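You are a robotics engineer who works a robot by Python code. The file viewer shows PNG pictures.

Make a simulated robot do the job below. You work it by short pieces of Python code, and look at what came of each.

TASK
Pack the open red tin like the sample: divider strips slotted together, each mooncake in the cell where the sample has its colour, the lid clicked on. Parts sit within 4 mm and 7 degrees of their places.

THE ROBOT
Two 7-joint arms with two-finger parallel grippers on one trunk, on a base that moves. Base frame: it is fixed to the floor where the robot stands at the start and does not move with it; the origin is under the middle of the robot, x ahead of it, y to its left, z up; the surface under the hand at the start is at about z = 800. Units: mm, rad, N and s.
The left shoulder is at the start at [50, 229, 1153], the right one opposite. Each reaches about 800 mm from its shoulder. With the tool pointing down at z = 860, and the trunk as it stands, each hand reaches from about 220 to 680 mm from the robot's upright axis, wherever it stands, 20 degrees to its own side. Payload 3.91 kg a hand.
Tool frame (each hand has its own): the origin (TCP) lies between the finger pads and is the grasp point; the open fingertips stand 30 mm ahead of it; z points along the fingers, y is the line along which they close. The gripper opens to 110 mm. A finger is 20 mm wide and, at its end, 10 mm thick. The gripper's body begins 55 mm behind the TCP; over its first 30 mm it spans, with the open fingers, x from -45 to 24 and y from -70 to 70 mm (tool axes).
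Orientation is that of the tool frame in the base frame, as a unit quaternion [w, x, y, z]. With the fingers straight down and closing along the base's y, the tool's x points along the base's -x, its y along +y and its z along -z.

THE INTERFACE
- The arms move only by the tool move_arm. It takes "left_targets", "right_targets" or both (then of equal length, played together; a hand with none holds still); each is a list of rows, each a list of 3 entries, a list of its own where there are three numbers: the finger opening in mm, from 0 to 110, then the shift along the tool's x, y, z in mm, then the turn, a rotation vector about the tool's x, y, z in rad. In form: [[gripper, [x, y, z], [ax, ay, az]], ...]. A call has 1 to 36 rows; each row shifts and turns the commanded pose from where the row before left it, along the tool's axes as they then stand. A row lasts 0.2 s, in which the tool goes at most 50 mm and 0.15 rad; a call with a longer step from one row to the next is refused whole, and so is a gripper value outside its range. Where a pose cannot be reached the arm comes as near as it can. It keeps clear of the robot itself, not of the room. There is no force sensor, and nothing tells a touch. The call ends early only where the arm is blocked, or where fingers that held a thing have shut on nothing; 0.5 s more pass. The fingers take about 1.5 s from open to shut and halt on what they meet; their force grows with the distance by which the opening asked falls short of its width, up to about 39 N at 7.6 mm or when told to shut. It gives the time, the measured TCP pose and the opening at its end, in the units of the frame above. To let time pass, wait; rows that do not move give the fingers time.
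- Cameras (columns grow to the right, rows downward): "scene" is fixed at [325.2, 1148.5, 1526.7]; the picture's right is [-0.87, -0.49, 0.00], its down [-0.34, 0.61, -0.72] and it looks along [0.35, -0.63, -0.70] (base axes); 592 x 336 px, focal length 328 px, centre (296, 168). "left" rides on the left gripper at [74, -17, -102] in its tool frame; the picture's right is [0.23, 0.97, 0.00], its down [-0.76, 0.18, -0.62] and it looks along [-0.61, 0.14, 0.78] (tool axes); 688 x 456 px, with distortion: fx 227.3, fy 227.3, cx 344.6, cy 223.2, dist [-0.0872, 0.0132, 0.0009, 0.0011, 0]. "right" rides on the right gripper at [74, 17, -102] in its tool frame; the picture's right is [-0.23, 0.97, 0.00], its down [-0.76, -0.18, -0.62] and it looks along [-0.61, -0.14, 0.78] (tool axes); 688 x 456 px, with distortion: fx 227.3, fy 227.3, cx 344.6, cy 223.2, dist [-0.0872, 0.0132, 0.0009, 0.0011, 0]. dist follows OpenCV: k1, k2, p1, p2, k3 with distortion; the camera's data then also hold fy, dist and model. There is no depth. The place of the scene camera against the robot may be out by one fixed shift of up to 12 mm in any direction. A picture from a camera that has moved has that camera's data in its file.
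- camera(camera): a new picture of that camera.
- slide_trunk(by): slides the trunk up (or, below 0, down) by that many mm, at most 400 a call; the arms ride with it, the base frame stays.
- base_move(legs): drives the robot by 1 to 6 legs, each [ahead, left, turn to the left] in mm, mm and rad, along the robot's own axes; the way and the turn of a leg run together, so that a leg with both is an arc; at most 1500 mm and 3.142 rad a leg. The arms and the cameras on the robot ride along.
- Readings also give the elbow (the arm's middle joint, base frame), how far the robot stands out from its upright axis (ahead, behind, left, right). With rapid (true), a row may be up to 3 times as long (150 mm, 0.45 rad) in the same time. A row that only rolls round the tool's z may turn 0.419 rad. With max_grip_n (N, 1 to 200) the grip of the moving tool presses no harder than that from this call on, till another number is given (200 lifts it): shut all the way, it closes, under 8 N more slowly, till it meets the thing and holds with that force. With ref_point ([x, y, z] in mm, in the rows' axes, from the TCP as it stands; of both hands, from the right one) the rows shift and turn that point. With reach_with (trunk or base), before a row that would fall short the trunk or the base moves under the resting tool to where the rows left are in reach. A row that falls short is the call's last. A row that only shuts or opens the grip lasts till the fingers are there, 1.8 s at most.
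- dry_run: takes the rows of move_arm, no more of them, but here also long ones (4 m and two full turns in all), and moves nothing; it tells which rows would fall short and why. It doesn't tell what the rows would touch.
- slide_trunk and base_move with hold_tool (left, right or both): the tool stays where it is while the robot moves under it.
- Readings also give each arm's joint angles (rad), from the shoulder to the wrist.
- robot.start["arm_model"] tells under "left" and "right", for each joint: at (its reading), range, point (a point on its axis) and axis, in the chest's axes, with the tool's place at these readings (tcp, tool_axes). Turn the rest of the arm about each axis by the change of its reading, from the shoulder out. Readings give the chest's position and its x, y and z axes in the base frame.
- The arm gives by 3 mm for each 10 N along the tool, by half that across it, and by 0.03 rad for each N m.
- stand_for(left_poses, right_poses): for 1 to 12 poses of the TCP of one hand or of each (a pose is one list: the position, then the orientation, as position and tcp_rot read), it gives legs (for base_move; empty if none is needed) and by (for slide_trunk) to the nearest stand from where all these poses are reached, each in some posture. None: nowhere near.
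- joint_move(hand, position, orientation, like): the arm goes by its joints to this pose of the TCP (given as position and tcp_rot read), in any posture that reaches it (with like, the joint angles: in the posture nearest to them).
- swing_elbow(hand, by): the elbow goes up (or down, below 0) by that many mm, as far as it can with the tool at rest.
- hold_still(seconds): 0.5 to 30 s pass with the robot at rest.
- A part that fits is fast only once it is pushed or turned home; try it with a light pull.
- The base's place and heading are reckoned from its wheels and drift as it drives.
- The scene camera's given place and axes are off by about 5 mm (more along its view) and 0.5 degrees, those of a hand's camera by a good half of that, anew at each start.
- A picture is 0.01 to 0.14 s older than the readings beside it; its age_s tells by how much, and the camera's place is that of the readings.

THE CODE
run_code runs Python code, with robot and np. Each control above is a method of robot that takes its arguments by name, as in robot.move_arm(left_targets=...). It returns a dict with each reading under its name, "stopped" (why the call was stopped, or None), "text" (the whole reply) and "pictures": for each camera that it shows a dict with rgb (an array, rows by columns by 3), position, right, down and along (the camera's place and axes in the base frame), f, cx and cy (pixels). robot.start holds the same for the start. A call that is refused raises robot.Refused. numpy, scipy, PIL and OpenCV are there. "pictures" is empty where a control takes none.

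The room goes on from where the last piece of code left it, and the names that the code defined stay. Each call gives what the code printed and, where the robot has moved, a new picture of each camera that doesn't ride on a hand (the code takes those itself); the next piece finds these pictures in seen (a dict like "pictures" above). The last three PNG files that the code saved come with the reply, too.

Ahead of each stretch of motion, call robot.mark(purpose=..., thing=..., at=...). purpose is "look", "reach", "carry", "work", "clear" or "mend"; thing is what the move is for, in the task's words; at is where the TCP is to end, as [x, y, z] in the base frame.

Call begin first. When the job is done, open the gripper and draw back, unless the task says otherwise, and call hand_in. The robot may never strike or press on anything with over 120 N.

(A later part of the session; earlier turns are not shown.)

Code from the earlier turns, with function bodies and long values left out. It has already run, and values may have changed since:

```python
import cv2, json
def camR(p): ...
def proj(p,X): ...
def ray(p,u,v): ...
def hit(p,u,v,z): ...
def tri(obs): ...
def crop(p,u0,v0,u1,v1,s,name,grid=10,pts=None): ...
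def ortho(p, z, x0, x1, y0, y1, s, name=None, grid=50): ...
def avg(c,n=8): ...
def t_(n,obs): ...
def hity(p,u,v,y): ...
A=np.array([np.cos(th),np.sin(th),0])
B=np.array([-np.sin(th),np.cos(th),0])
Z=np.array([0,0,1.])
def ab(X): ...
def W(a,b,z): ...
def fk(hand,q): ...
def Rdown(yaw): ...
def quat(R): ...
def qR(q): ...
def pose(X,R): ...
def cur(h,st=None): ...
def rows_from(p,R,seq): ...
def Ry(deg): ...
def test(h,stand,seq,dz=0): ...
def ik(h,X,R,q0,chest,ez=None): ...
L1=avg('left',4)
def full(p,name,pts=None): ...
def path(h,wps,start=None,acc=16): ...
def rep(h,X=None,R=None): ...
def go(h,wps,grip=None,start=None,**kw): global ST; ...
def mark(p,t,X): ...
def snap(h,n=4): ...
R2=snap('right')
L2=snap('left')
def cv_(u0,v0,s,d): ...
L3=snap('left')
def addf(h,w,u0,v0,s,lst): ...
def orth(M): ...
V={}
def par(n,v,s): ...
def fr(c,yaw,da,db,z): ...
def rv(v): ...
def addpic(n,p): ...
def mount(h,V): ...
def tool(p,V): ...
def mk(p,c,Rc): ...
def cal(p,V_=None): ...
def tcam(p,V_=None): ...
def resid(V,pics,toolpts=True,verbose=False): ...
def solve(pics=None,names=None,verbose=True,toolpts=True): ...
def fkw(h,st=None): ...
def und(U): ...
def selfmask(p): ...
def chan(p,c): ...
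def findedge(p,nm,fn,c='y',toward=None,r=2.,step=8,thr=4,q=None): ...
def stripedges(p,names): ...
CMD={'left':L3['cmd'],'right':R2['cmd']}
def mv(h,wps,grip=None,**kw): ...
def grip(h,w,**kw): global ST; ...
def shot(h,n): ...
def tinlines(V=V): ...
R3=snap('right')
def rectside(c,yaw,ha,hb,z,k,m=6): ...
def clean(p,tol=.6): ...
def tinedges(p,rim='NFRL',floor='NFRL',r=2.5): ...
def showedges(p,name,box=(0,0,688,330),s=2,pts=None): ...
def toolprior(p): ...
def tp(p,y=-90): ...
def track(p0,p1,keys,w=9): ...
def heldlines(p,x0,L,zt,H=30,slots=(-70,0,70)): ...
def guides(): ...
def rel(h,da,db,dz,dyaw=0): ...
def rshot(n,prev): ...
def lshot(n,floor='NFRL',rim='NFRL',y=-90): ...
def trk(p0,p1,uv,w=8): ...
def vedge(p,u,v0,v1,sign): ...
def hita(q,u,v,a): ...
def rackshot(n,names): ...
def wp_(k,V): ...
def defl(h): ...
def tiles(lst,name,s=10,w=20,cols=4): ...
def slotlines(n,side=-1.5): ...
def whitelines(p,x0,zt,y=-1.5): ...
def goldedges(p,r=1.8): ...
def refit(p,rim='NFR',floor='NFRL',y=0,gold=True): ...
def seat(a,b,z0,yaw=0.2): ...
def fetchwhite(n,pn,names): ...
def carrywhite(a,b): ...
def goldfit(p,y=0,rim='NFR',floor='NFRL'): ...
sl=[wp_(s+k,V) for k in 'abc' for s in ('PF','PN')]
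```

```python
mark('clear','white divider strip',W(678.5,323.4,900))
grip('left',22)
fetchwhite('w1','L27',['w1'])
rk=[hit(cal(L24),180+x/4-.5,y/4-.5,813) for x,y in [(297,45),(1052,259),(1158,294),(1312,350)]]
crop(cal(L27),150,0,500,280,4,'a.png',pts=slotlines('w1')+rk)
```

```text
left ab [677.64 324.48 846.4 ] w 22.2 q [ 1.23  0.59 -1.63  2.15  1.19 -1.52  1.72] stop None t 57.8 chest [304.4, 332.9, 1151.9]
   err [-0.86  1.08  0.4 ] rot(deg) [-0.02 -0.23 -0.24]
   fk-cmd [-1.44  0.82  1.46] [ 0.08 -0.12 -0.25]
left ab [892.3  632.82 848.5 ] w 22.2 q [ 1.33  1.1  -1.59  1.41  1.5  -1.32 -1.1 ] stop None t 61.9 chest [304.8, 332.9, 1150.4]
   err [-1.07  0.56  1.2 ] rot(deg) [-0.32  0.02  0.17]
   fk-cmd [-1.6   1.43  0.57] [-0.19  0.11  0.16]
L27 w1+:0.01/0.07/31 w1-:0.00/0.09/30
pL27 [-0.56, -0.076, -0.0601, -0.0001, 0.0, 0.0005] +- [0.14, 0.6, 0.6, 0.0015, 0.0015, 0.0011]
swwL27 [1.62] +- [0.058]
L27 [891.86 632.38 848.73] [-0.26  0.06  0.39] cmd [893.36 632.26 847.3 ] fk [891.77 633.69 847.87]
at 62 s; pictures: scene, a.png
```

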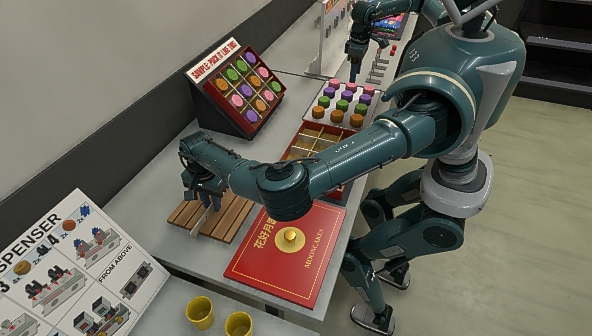

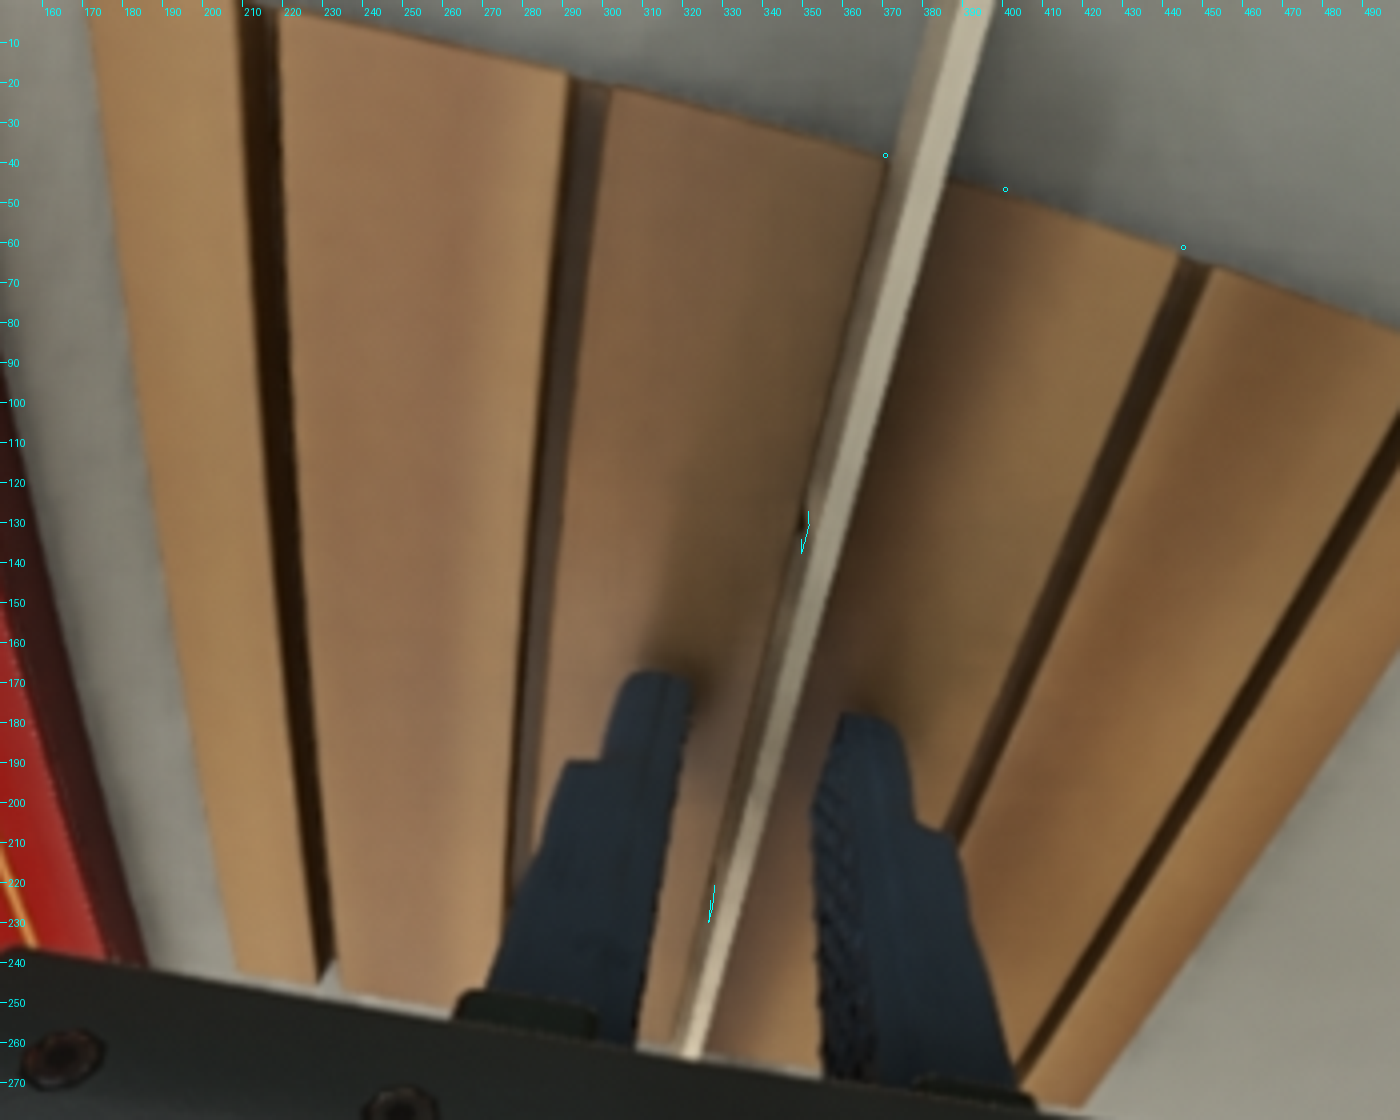

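```python
grip('left',0)
carrywhite(678.7,393.3)
goldfit(shot('left','L28')); rshot('R17',R3)
sl=[wp_(s+k,V) for k in 'abc' for s in ('PF','PN')]
crop(cal(R17),580,60,688,210,7,'b.png',pts=whitelines(L28,-.7,15.5)+sl)
showedges(L28,'a.png',pts=sl)
crop(cal(L28),220,70,400,170,8,'c.png',pts=sl+whitelines(L28,-.7,15.5))
```

```text
left ab [892.51 632.89 848.6 ] w 2.2 q [ 1.33  1.1  -1.59  1.41  1.5  -1.32 -1.1 ] stop None t 62.4 chest [305.0, 332.9, 1150.4]
   err [-0.85  0.63  1.3 ] rot(deg) [-0.25 -0.06  0.17]
   fk-cmd [-0.96  1.16  1.12] [-0.25  0.02  0.17]
left ab [677.91 391.44 890.3 ] w 2.1 q [ 1.31  0.85 -1.58  2.32  1.3  -1.54  1.63] stop None t 66.4 chest [304.3, 332.5, 1151.5]
   err [-0.79 -1.86  1.3 ] rot(deg) [ 0.21 -0.24  0.  ]
   fk-cmd [-1.24 -0.74 -0.21] [ 0.19 -0.03  0.17]
L28 rimN:-0.08/0.10/6 flN:0.12/0.12/8 flF:-0.02/0.07/17 rimR:-0.00/0.10/21 flR:0.00/0.14/20 flL:0.01/0.09/18
pL28 [-0.23, -0.26, 0.41, -0.0008, 0.0009, 0.0004] +- [0.14, 0.24, 0.17, 0.0013, 0.001, 0.00084]
L28 [677.84 391.84 890.29] [ 0.16 -0.07  0.42] cmd [678.7 393.3 889. ] fk [677.46 392.56 888.79]
L28 rimN:-0.08/0.10/6 flN:0.12/0.12/8 flF:-0.02/0.07/17 rimR:-0.00/0.10/21 flR:-0.02/0.09/19 flL:0.01/0.09/18 PN+:0.05/0.13/45 PN-:-0.05/0.09/45 PF+:0.08/0.12/29 PF-:-0.08/0.09/29
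PN [643.5, 323.54, 0.0032, 834.68] +- [0.069, 0.01, 0.00087, 0.01]
PF [713.44, 323.53, 0.0048, 834.51] +- [0.13, 0.01, 0.0016, 0.01]
at 66 s; pictures: scene, b.png, a.png, c.png
```

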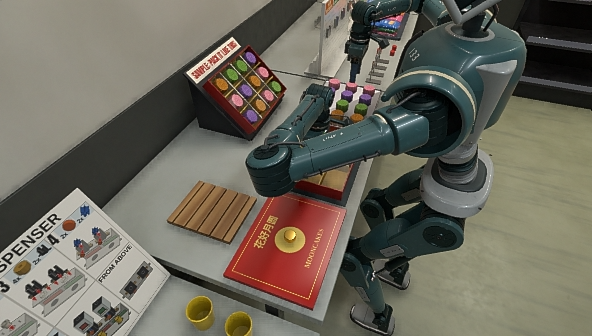

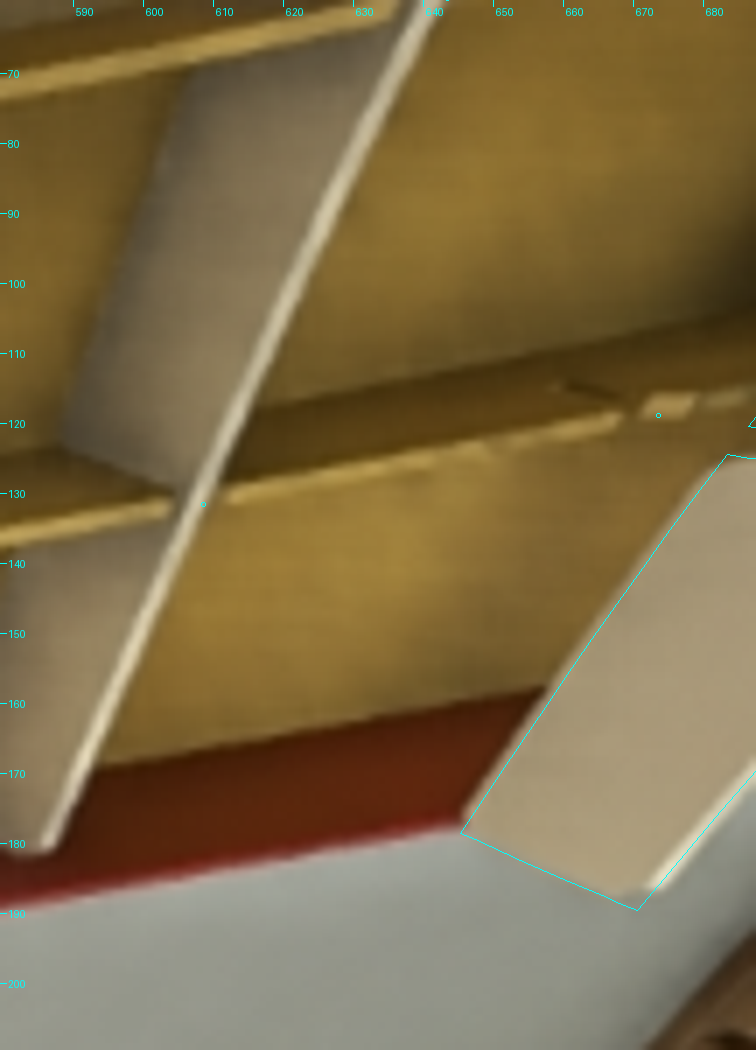

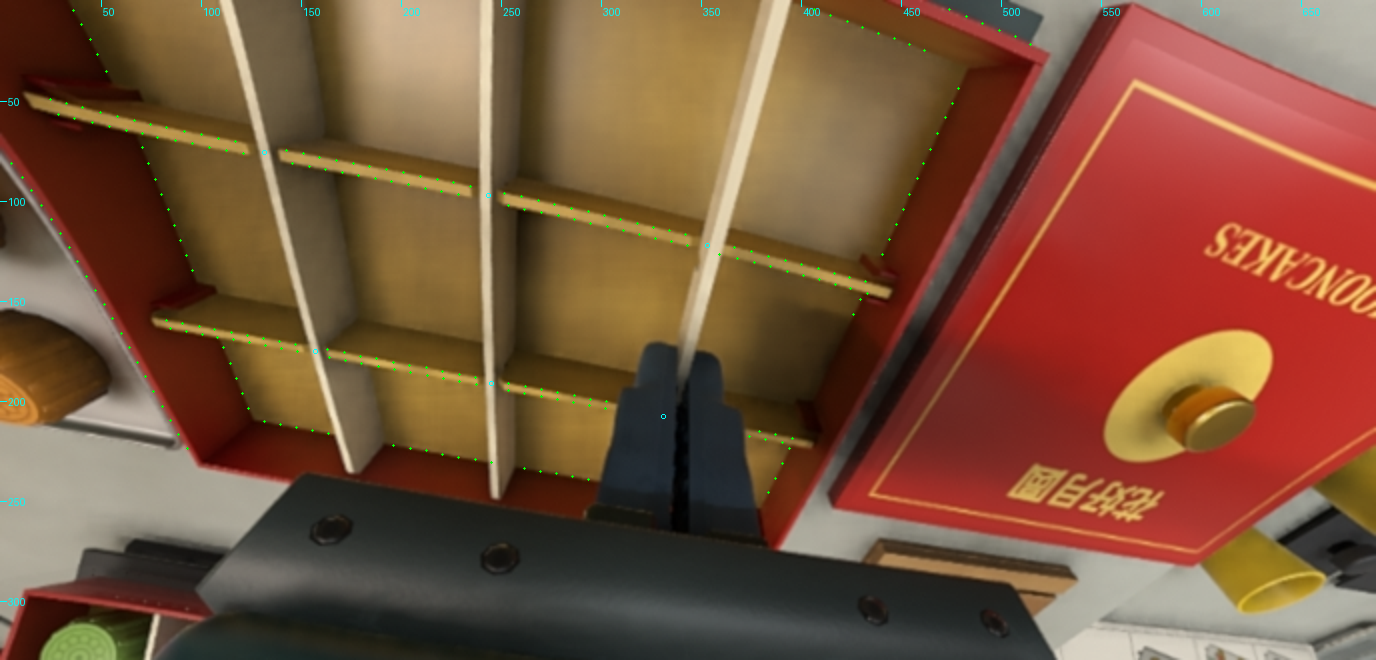

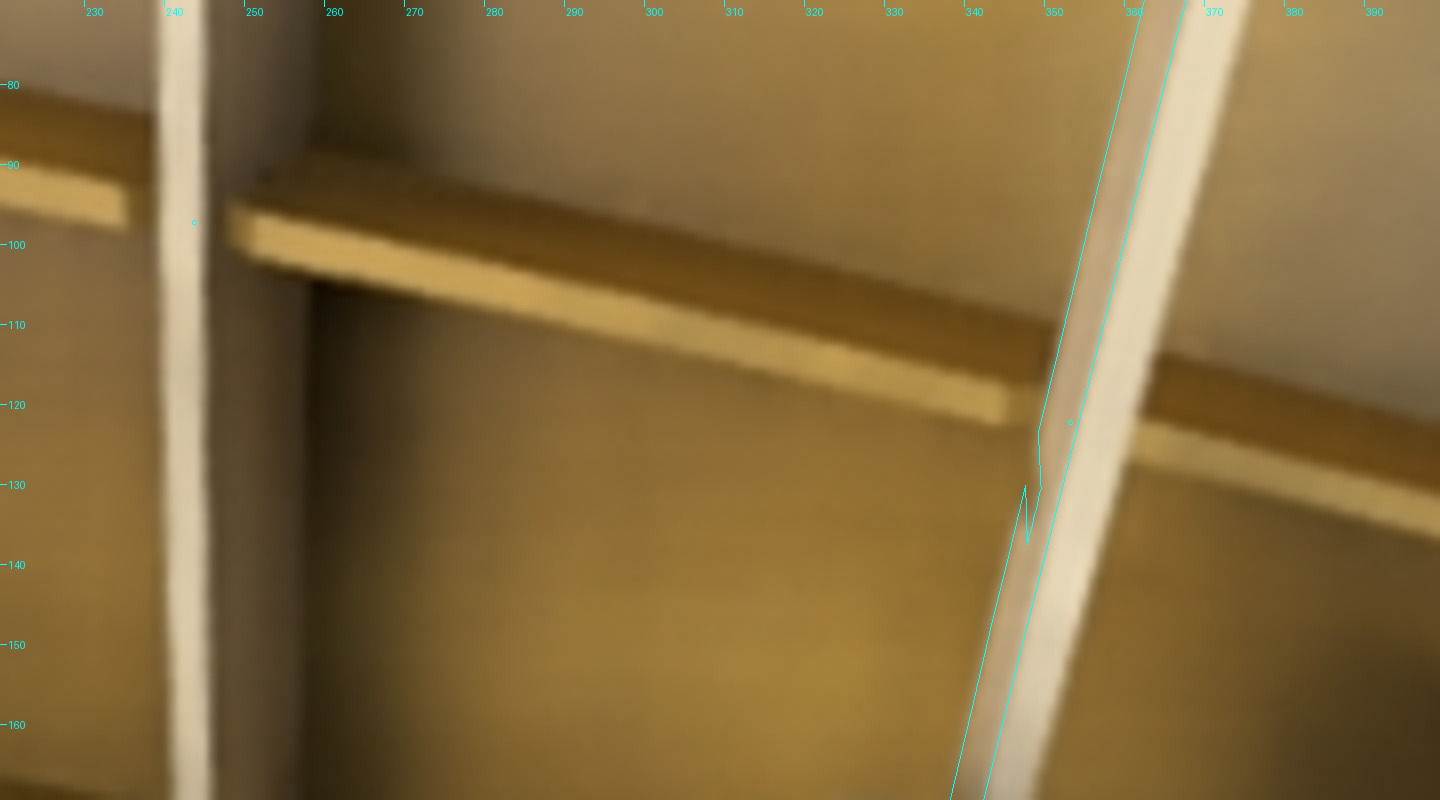

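```python
seat(678.6,393.3,889,0.15)
refit(shot('left','L29')); rshot('R18',R3)
crop(cal(R18),500,10,688,210,6,'b.png',pts=whitelines(L29,-.7,15.5)+sl)
showedges(L29,'a.png',pts=sl)
# cake shape from the right camera's still picture
def circ(c,r,z,n=24): return [W(c[0]+r*np.cos(t),c[1]+r*np.sin(t),z) for t in np.linspace(0,2*np.pi,n+1)]
cz=V['cz'][0]; print(cz,{k:V[k] for k in V if k[0]=='c'})
crop(cal(R18),170,40,440,250,5,'c.png',pts=[circ(V[k],r,z) for k in ('c00','c01','c11','c30','c31','c12') for r,z in ((21,cz),(23,806))])
```

```text
left ab [676.04 391.81 862.9 ] w 2.1 q [ 1.26  0.84 -1.62  2.29  1.22 -1.5   1.62] stop None t 67.9 chest [304.3, 332.5, 1151.5]
   err [-2.56 -1.49  0.9 ] rot(deg) [ 0.21 -0.24  0.15]
   fk-cmd [-0.73 -0.98  1.16] [ 0.17 -0.23  0.28]
(np.float64(1.0299197445389154), np.float64(0.39838862066976805))
left ab [677.63 393.7  848.3 ] w 2.1 q [ 1.23  0.84 -1.64  2.28  1.18 -1.48  1.61] stop None t 68.8 chest [303.8, 332.4, 1151.6]
   err [-0.97  0.4   2.3 ] rot(deg) [ 0.32 -0.37  0.15]
   fk-cmd [-2.25 -0.54  2.37] [ 0.23 -0.21  0.2 ]
(np.float64(2.333030539672677), np.float64(0.3686674111986242))
L29 rimN:-0.08/0.05/3 flN:0.19/0.10/5 rimF:0.07/0.05/3 rimR:-0.02/0.22/10 flR:-0.03/0.10/15 flL:0.02/0.12/17 PN+:-0.05/0.10/49 PN-:-0.09/0.09/50 PF+:0.10/0.13/30 PF-:-0.04/0.12/33
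pL29 [-0.31, -0.74, 0.73, -0.0017, 0.0023, 0.0011] +- [0.051, 0.14, 0.086, 0.00079, 0.00081, 0.00038]
L29 [677.15 391.89 849.94] [ 0.19 -0.15  0.39] cmd [678.6 393.3 846. ] fk [676.35 392.76 848.37]
836.4645985193031 {'cz': array([836.46]), 'c00': array([617.92,  87.76]), 'c01': array([691.62,  88.16]), 'c02': array([765.36,  88.15]), 'c10': array([618.22,  13.95]), 'c11': array([692.04,  14.13]), 'c12': array([766.04,  14.74]), 'c20': array([618.42, -59.73]), 'c21': array([692.27, -59.49]), 'c22': array([766.37, -58.44]), 'c30': array([ 618.69, -134.02]), 'c31': array([ 692.49, -133.14]), 'c32': array([ 765.65, -128.91])}
at 69 s; pictures: scene, b.png, a.png, c.png
```

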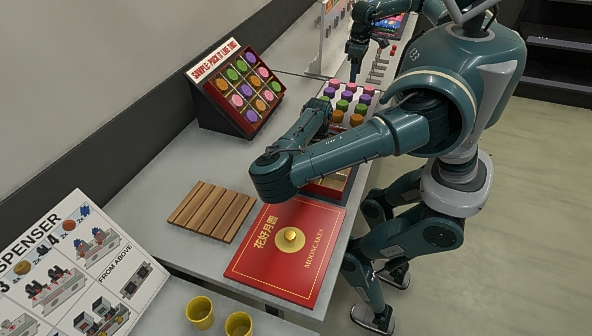

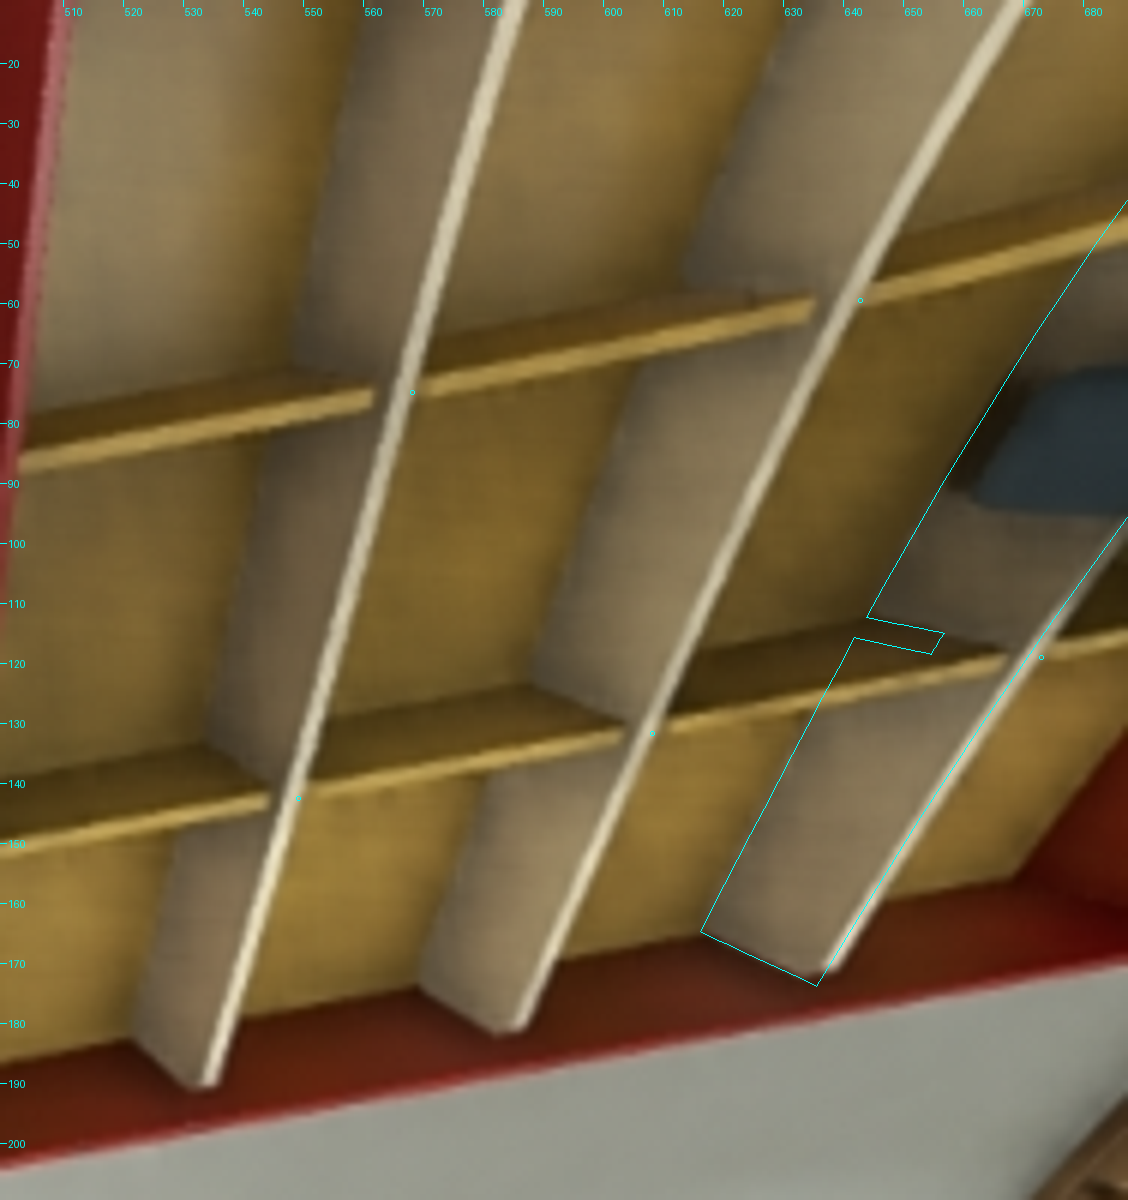

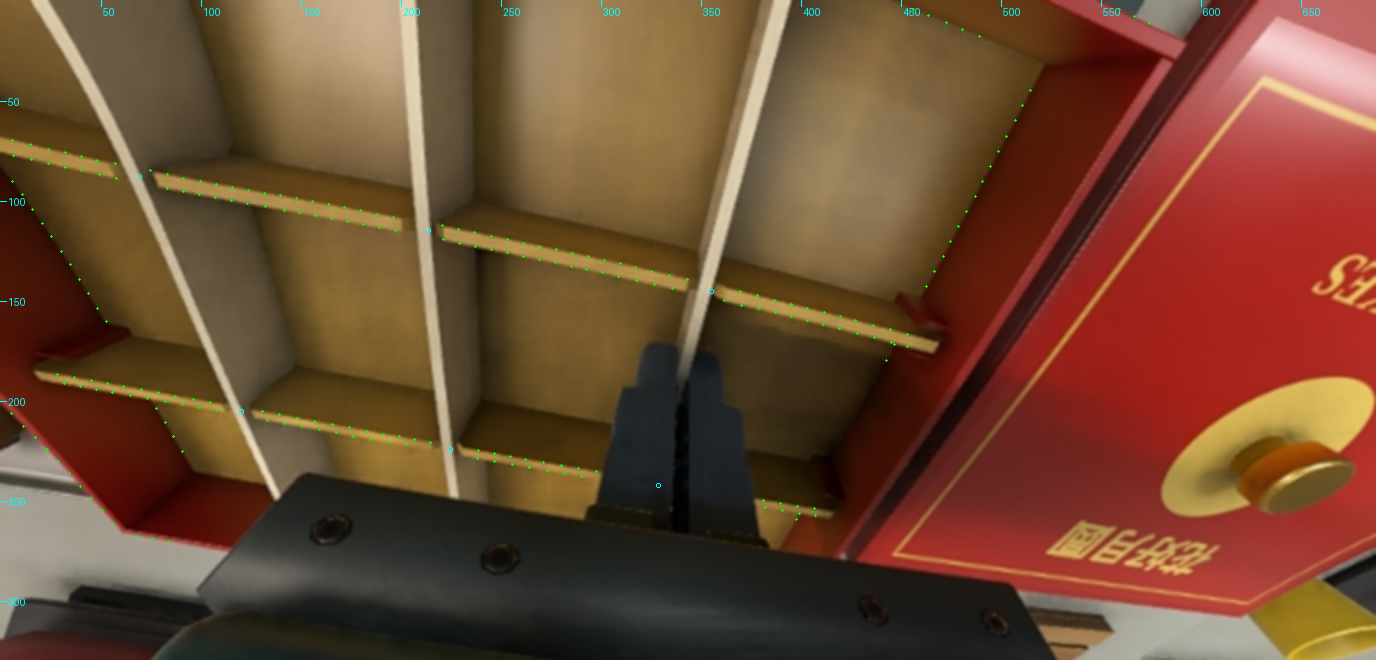

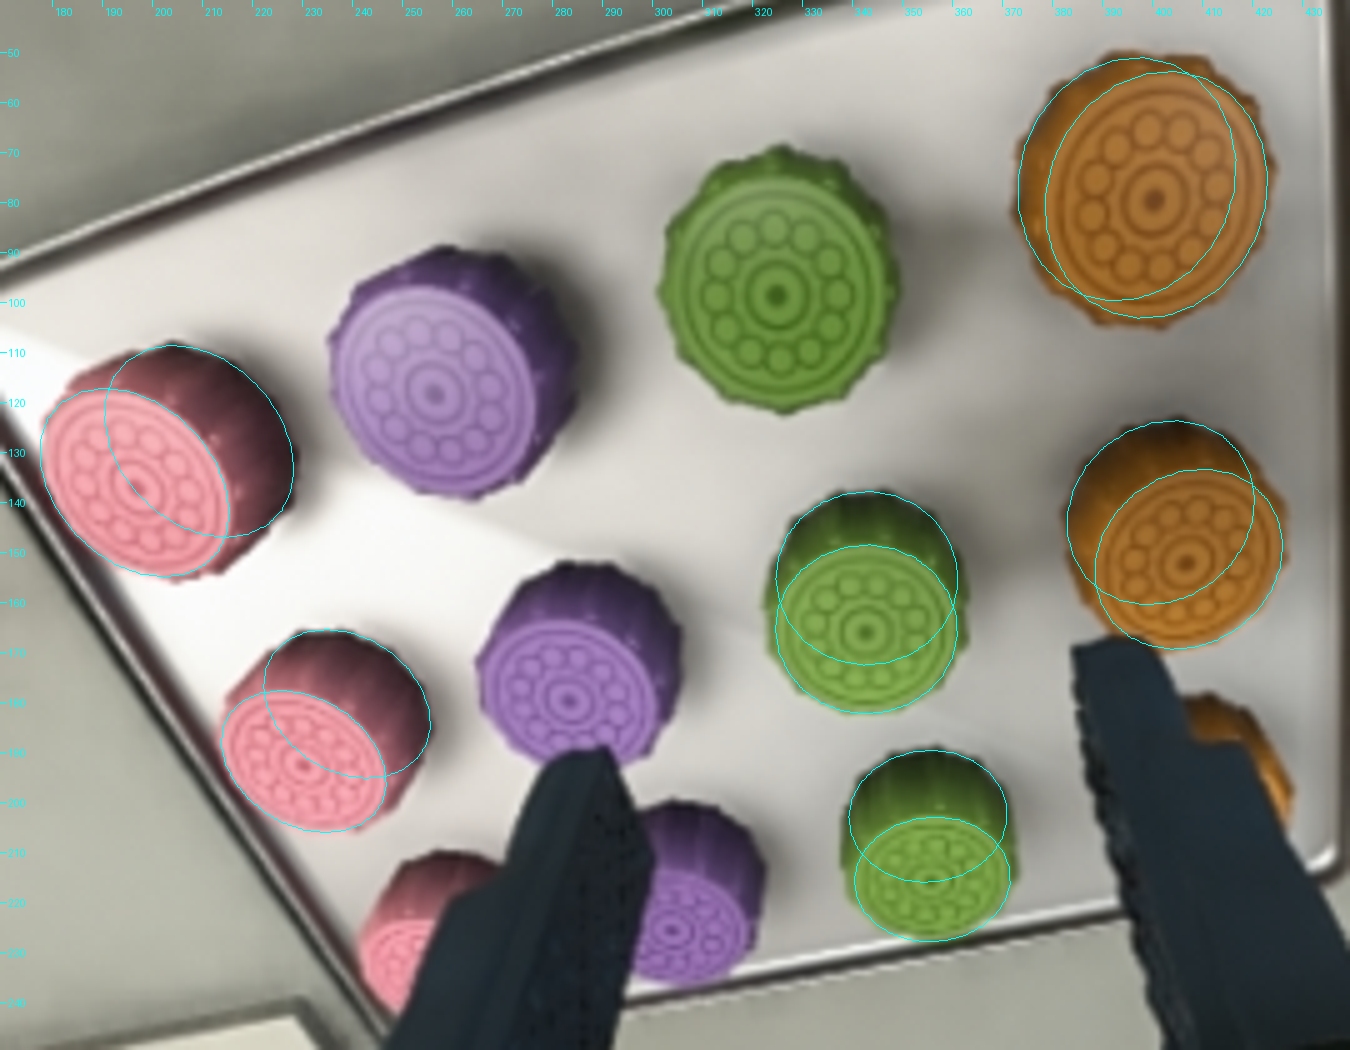

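```python
def hitx(q,u,v,x):
    d=ray(q,u,v); return q['position']+d*(x-q['position'][0])/d[0]
for x,y in [(1290-1290+580,92),(560,140),(543,235),(499,236),(833,130),(850,200),(852,293),(913,320)]: print(hitx(tcam(L15),240+x/7-.5,160+y/7-.5,9.5))
seq=[(678,393,905),(655,648,930),(655,648,850),(655,648,930),(679,323,930),(679,323,880)]
for y in (0,-45):
    print(robot.dry_run(left_targets=rows_from(*CMD['left'],[(W(*s),Ry(y),22) for s in seq]))['text'])
L28['pts']=cv_(0,0,2,dict(lNR=(1136,84),lFR=(872,494),lFL=(1197,552),knob=(1218,425)))
L25['pts']=cv_(0,0,2,dict(lNR=(1279,155),lFR=(974,515),lFL=(1257,566),knob=(1310,456)))
L29['pts']=cv_(0,0,2,dict(lNR=(1266,80),lFR=(895,554),lFL=(1246,603),knob=(1304,486)))
solve(['L1','L2','L3','L25','L28','L29'],['lid','lidl','knob'],['lid','lidl','knob'],False)
k=V['knob']; zl=V['lid'][3]
pts=[circ(k,15,k[2]),circ(k,15,k[2]-10),circ(k,10,zl)]
tiles([(p,W(k[0],k[1],k[2]-10),pts) for p in (L1,L2,L28,L29)],'a.png',s=8,w=40,cols=2)
def lidlines(c,hs=((108,143,0),)):
    return [[fr(c,c[2],sa*ha,sb*hb,c[3]+dz) for sa,sb in ((1,1),(1,-1),(-1,-1),(-1,1),(1,1))] for ha,hb,dz in hs]
crop(cal(L25),560,20,688,130,9,'b.png',pts=lidlines(V['lid'],((111,146,0),(111,146,-13))))
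crop(cal(L3),90,150,200,270,8,'c.png',pts=lidlines(V['lid'],((111,146,0),(111,146,-13))))
```

```text
[  9.5  -11.67  26.17]
[  9.5  -12.58  17.17]
[  9.5  -12.51   2.55]
[  9.5  -15.62   1.27]
[ 9.5  10.84 29.08]
[ 9.5  11.72 17.17]
[ 9.5  11.07  3.03]
[ 9.5  15.72  0.99]
every row is in reach
every row is in reach
L1 pts rms 0.37 {'lFL': array([-1.2,  0.1])}
L1 rimF:0.16/0.09/20 flF:-0.18/0.12/18 rimR:0.13/0.08/17 flR:-0.18/0.16/15 rimL:0.02/0.13/16
L2 pts rms 0.35 {'g2c': array([-0.1,  1.1])}
L2 g1+:0.03/0.09/27 g1-:0.04/0.11/29 g2+:0.00/0.20/27 g2-:-0.03/0.16/27 w1+:0.04/0.10/24 w1-:-0.01/0.08/24 w2+:-0.03/0.14/24 w2-:-0.05/0.15/24 w3+:-0.06/0.07/18 w3-:0.02/0.25/19
L3 pts rms 0.43 {}
L3 g1+:-0.02/0.10/23 g1-:0.01/0.18/23 g2+:0.01/0.11/28 g2-:-0.06/0.43/27 w1+:-0.01/0.10/21 w1-:0.03/0.11/26 w2+:0.01/0.11/22 w2-:-0.02/0.10/28 w3+:0.08/0.00/2 w3-:0.03/0.06/10
L25 pts rms 0.54 {'knob': array([-1.1, -0.7])}
L25 rimN:-0.06/0.10/19 flN:0.10/0.10/16 flF:-0.06/0.10/19 rimR:-0.03/0.11/28 flR:0.08/0.11/18 flL:-0.04/0.14/20 PN+:0.25/0.46/40 PN-:0.21/0.47/43 PF+:-0.08/0.25/17 PF-:-0.06/0.30/28
L28 pts rms 0.39 {}
L28 rimN:-0.08/0.10/6 flN:0.12/0.12/8 flF:-0.02/0.07/17 rimR:-0.00/0.10/21 flR:-0.02/0.09/19 flL:0.01/0.09/18 PN+:0.05/0.13/45 PN-:-0.05/0.09/45 PF+:0.08/0.12/29 PF-:-0.08/0.09/29
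L29 pts rms 0.26 {}
L29 rimN:-0.08/0.05/3 flN:0.19/0.10/5 rimF:0.07/0.05/3 rimR:-0.02/0.22/10 flR:-0.03/0.10/15 flL:0.02/0.12/17 PN+:-0.05/0.10/49 PN-:-0.09/0.09/50 PF+:0.10/0.13/30 PF-:-0.04/0.12/33
lid [656.46, 647.67, 0.0024, 812.7] +- [0.2, 0.58, 0.0018, 0.28]
lidl [95.85, 130.68] +- [0.2, 0.48]
knob [655.88, 647.44, 832.73] +- [0.29, 0.86, 0.51]
at 69 s; pictures: scene, a.png, b.png, c.png
```

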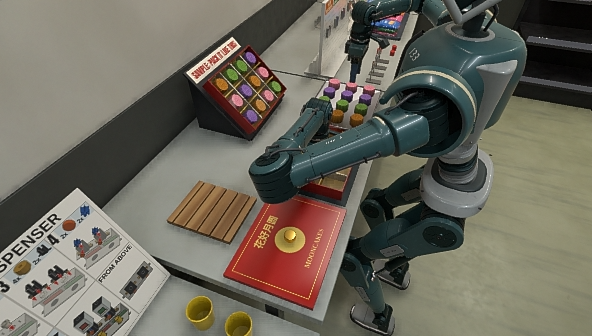

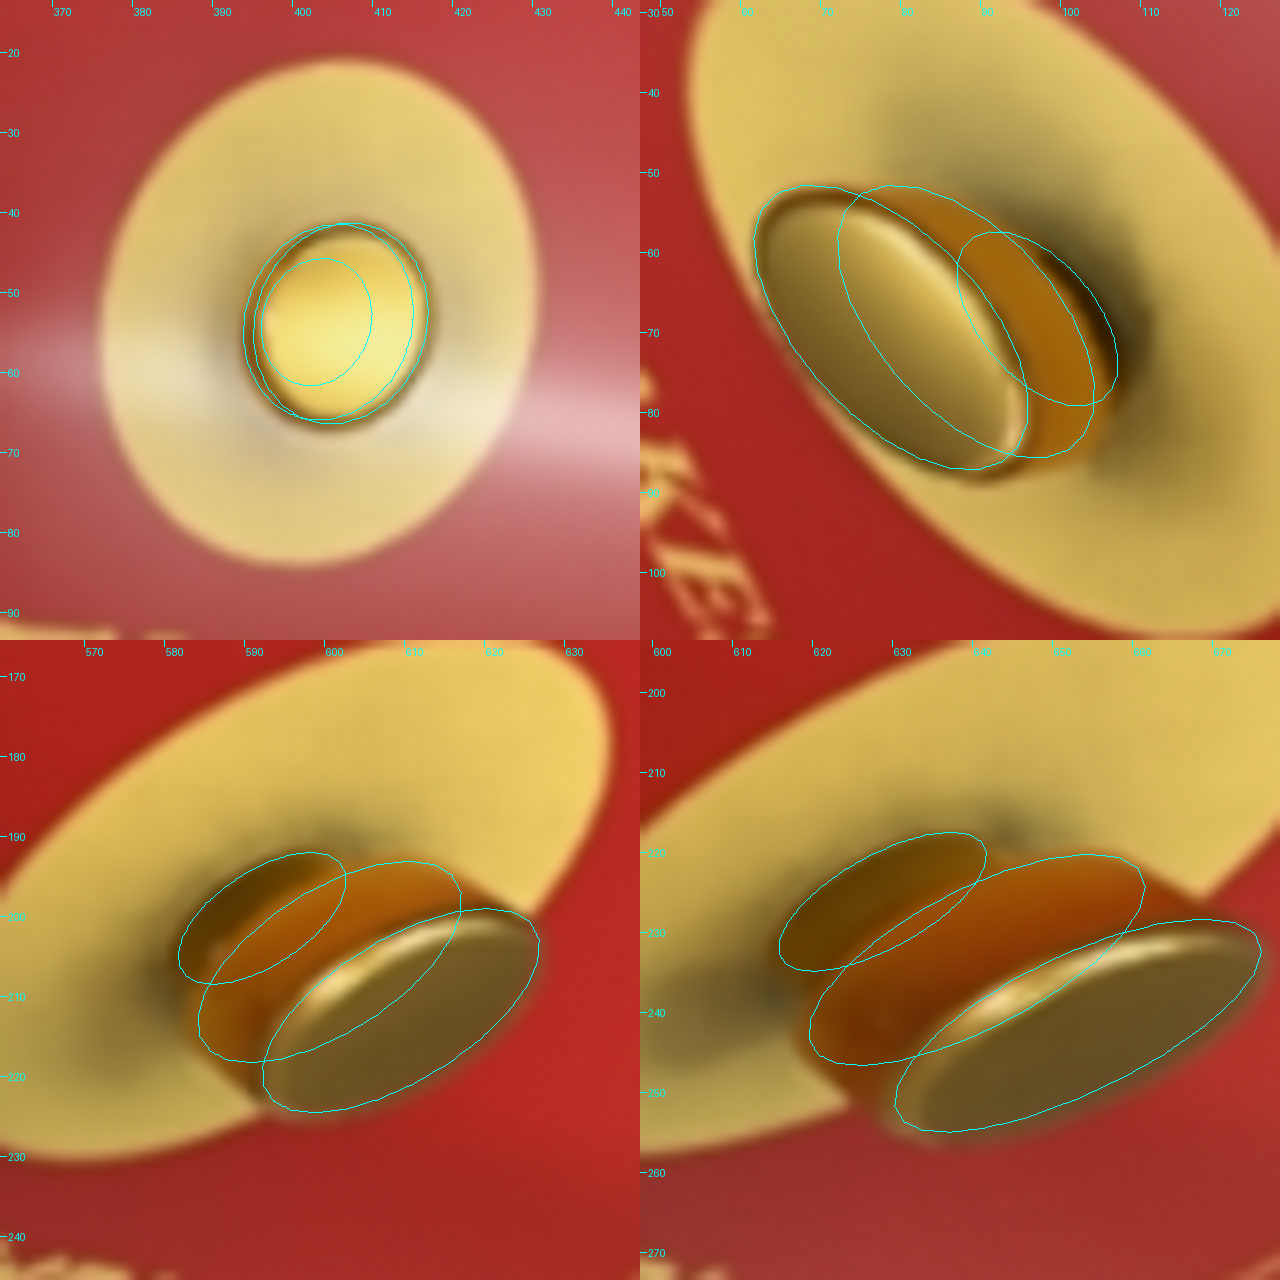

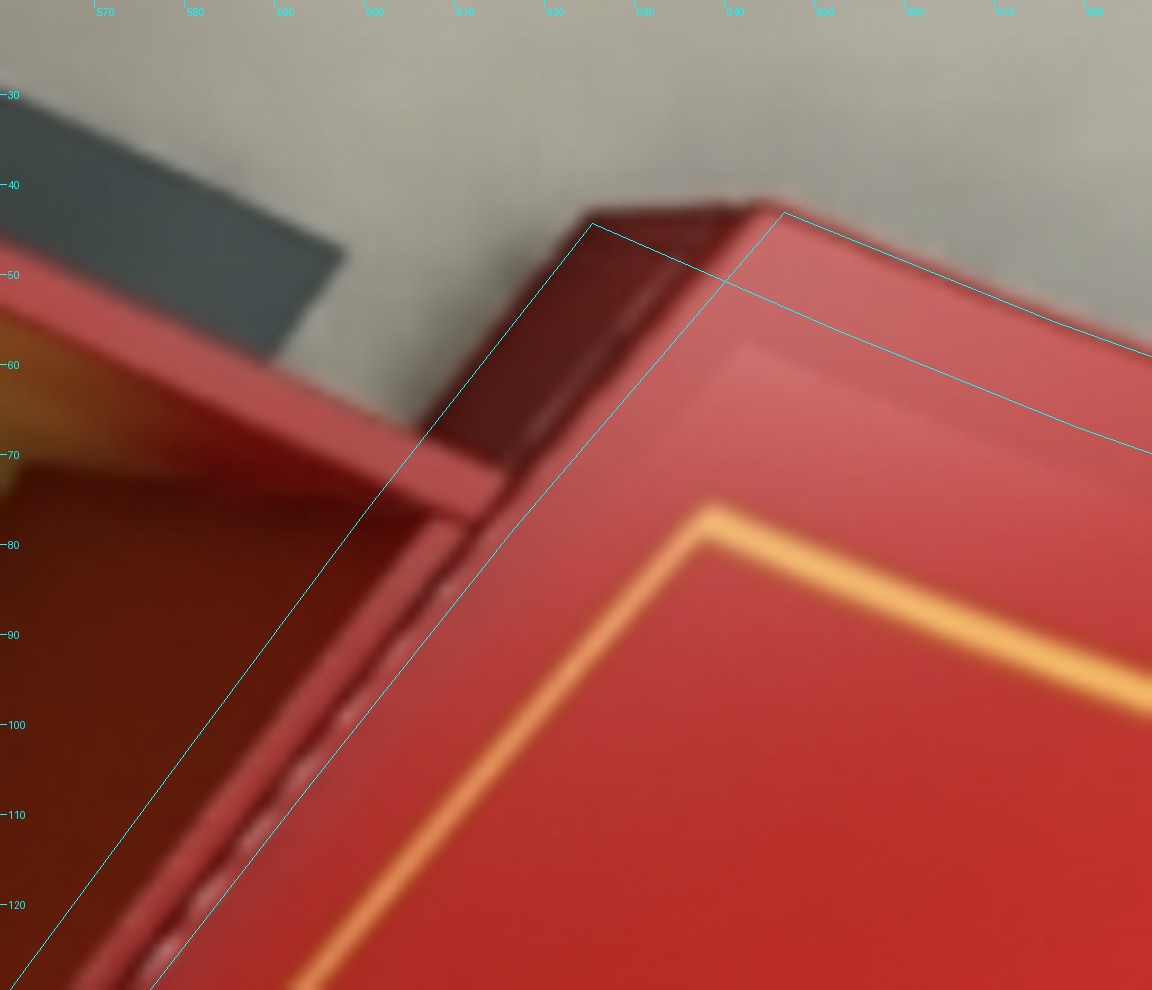

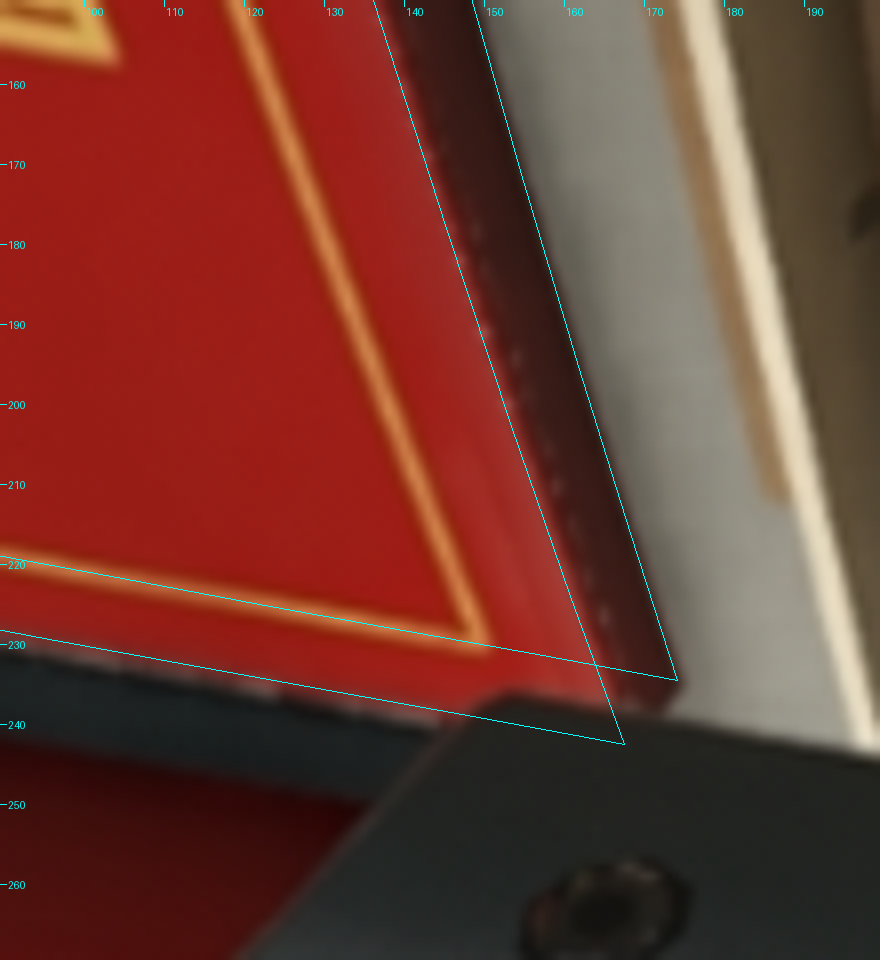

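```python
mark('clear','white divider strip',W(678.6,393.3,900))
grip('left',22)
mark('reach','lid',W(656.3,647.6,930))
mv('left',[(W(678.6,393.3,915),Ry(.15),22,25,25),(W(656.3,647.6,930),Ry(.15),50,45,0)])
shot('left','L30'); full(cal(L30),'a.png',lidlines(V['lid'],((*V['lidl'],0),)))
V['c32']=np.array([766.5,-132.6])
YC=-44.8
c=V['c00']
mark('reach','orange mooncake',W(c[0],c[1],853))
mv('right',[(W(c[0],c[1],905),Ry(YC),64,35,20),(W(c[0],c[1],880),Ry(YC),64,14,0)])
shot('right','R19')
def orthoab(q,z,c,h,s):
    d=np.arange(-h,h+1e-6,1/s); Aa,Bb=np.meshgrid(c[0]-d,c[1]-d,indexing='ij')
    u=proj(q,Aa[...,None]*A+Bb[...,None]*B+z*Z).astype(np.float32)
    return cv2.remap(q['rgb'],u[...,0],u[...,1],cv2.INTER_CUBIC)
def hp(im):
    g=np.log(im.astype(np.float32).mean(2)+5); return np.clip(cv2.GaussianBlur(g,(0,0),1)-cv2.GaussianBlur(g,(0,0),6),-.12,.12)
t=hp(orthoab(cal(R2),V['cz'][0],V['c10'],19,4)); yy,xx=np.mgrid[-76:77,-76:77]; rr=np.hypot(xx,yy).round().astype(int)
prof=np.bincount(rr.ravel(),t.ravel())/np.maximum(1,np.bincount(rr.ravel())); TEMPL=(prof[rr]*(rr<77)).astype(np.float32)
def findcake(q,c,z,rng=10):
    m=cv2.matchTemplate(hp(orthoab(q,z,c,19+rng,4)),TEMPL,cv2.TM_CCOEFF_NORMED); i,j=np.unravel_index(m.argmax(),m.shape)
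    return np.array([c[0]+rng-i/4,c[1]+rng-j/4]),round(float(m.max()),2)
for k in sorted(V):
    if k[0]=='c' and k!='cz': x,s=findcake(cal(R19),V[k],V['cz'][0]); print(k,x-V[k],s)
full(cal(R19),'b.png',[circ(V[k],21,cz) for k in V if k[0]=='c' and k!='cz'])
```

```text
left ab [677.74 393.79 848.1 ] w 22.2 q [ 1.22  0.84 -1.65  2.27  1.17 -1.47  1.61] stop None t 69.6 chest [304.3, 332.5, 1151.5]
   err [-0.86  0.49  2.1 ] rot(deg) [-0.01 -0.11 -0.07]
   fk-cmd [-1.28 -0.17  0.34] [ 0.12 -0.12  0.07]
left ab [657.16 648.93 930.3 ] w 50.5 q [ 1.38  1.86 -1.54  2.36  1.5  -1.42  0.65] stop None t 72.2 chest [304.1, 332.8, 1153.5]
   err [0.86 1.33 0.3 ] rot(deg) [-0.13 -0.22 -0.07]
   fk-cmd [-0.68  1.97  1.57] [-0.08 -0.14 -0.14]
right ab [618.06  86.49 880.9 ] w 62.2 q [ 1.39  0.87 -1.72  2.37 -1.86  1.46 -0.98] stop None t 74.8 chest [304.3, 332.4, 1151.9]
   err [ 0.13 -1.28  0.9 ] rot(deg) [0.26 0.   0.03]
   fk-cmd [-0.83 -0.54  1.04] [ 0.13 -0.03  0.2 ]
c00 [ 0.5 -0.5] 0.7
c01 [-3.25 -2.  ] 0.09
c02 [-1.5  3. ] 0.13
c10 [ 0.5  -0.75] 0.42
c11 [-2.5  2.5] 0.13
c12 [2.  4.5] 0.1
c20 [-7.75  6.25] 0.1
c21 [-3.5  -7.75] 0.13
c22 [0.   6.75] 0.11
c30 [1.5  4.25] 0.08
c31 [-9.5  9. ] 0.1
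c32 [-2.25 -7.25] 0.13
at 75 s; pictures: scene, a.png, b.png
```

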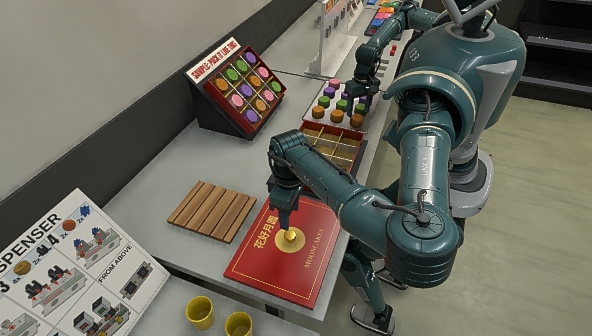

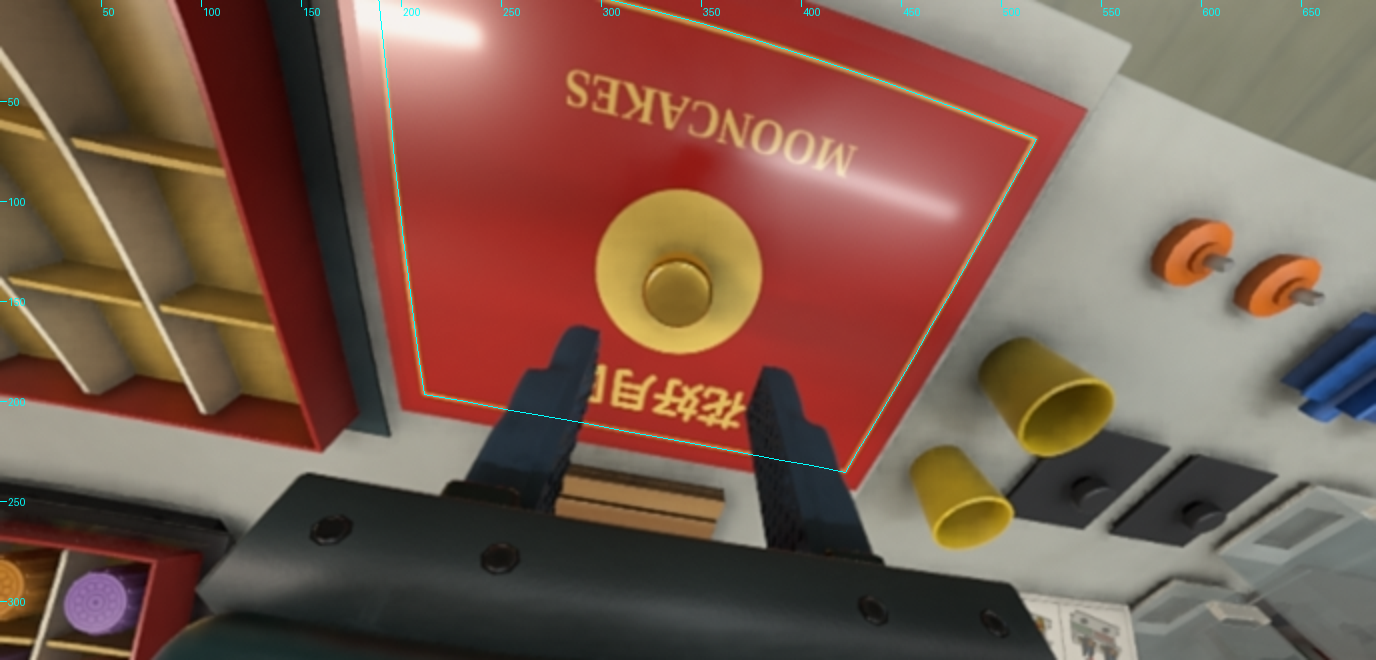

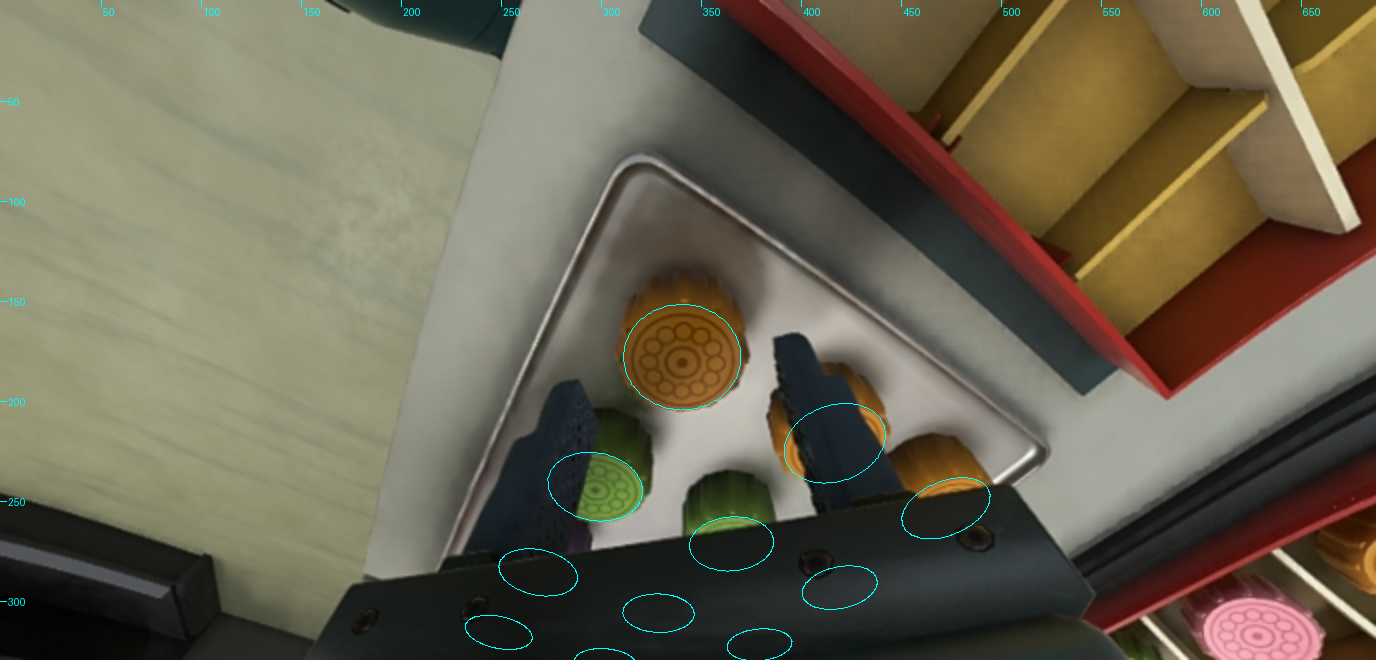

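```python
mv('right',[(W(c[0]+.3,c[1],852),Ry(YC),62,14,0)])
grip('right',0,max_grip_n=13)
def inhand(p):
    t,R=tool(p,V); x,s=findcake(cal(p),ab(t)[:2],V['cz'][0],8); d=x-ab(t)[:2]; print('in hand',d,s,'depth',t[2]-V['cz'][0]); return d,t[2]-V['cz'][0],s
d,dep,s=inhand(shot('right','R20'))
def cell(i,j): return ab(fr([678.7,323.2],.0035,(j-1)*70.5,[-105.5,-35.3,34.7,105.3][i],0))[:2]
T=cell(2,0)-d
mark('carry','orange mooncake',W(*T,854))
wp=[(W(c[0],c[1],912),Ry(YC),0,22,22),(W(*T,912),Ry(YC),0,45,15),(W(*T,890),Ry(YC),0,10,0)]
print(robot.dry_run(right_targets=path('right',wp,CMD['right']))['text'])
mv('right',wp)
refit(shot('right','R21'),y=-45,rim='NFR',floor='')
showedges(R21,'a.png',pts=[circ(cell(2,0),24,806.7)]+sl)
full(cal(R20),'b.png')
```

```text
right ab [618.1   87.49 853.5 ] w 62.2 q [ 1.33  0.87 -1.76  2.33 -1.95  1.42 -0.99] stop None t 75.7 chest [304.4, 332.4, 1151.9]
   err [-0.12 -0.28  1.5 ] rot(deg) [ 0.1  -0.05  0.14]
   fk-cmd [-0.97 -1.64  0.78] [0.14 0.07 0.23]
right ab [618.19  87.38 853.7 ] w 48.3 q [ 1.33  0.87 -1.76  2.33 -1.95  1.42 -0.99] stop None t 77.4 chest [304.4, 332.4, 1151.9]
   err [-0.04 -0.39  1.7 ] rot(deg) [ 0.1  -0.05  0.14]
   fk-cmd [-0.97 -1.64  0.78] [0.14 0.07 0.23]
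in hand [-0.75  1.  ] 0.65 depth 16.582536288791516
every row is in reach
right ab [607.38 357.57 891.9 ] w 48.3 q [ 1.37 -0.12 -1.67  1.86 -1.78  1.56 -0.52] stop None t 80.2 chest [304.4, 332.5, 1152.4]
   err [-1.45  0.91  1.9 ] rot(deg) [-0.26 -0.    0.25]
   fk-cmd [-1.59  0.92  1.4 ] [-0.05 -0.04  0.24]
R21 rimF:0.01/0.05/10 PN+:-0.06/0.10/19 PN-:-0.07/0.05/18 PF+:0.13/0.07/15 PF-:0.00/0.05/15
pR21 [0.4, 0.0537, -0.74, -0.0004, 0.0008, -0.0001] +- [0.19, 0.6, 0.36, 0.0014, 0.0014, 0.0012]
R21 [608.09 357.51 891.02] [-0.16  0.02  0.43] cmd [608.83 356.65 890.  ] fk [607.24 357.57 891.4 ]
at 80 s; pictures: scene, a.png, b.png
```

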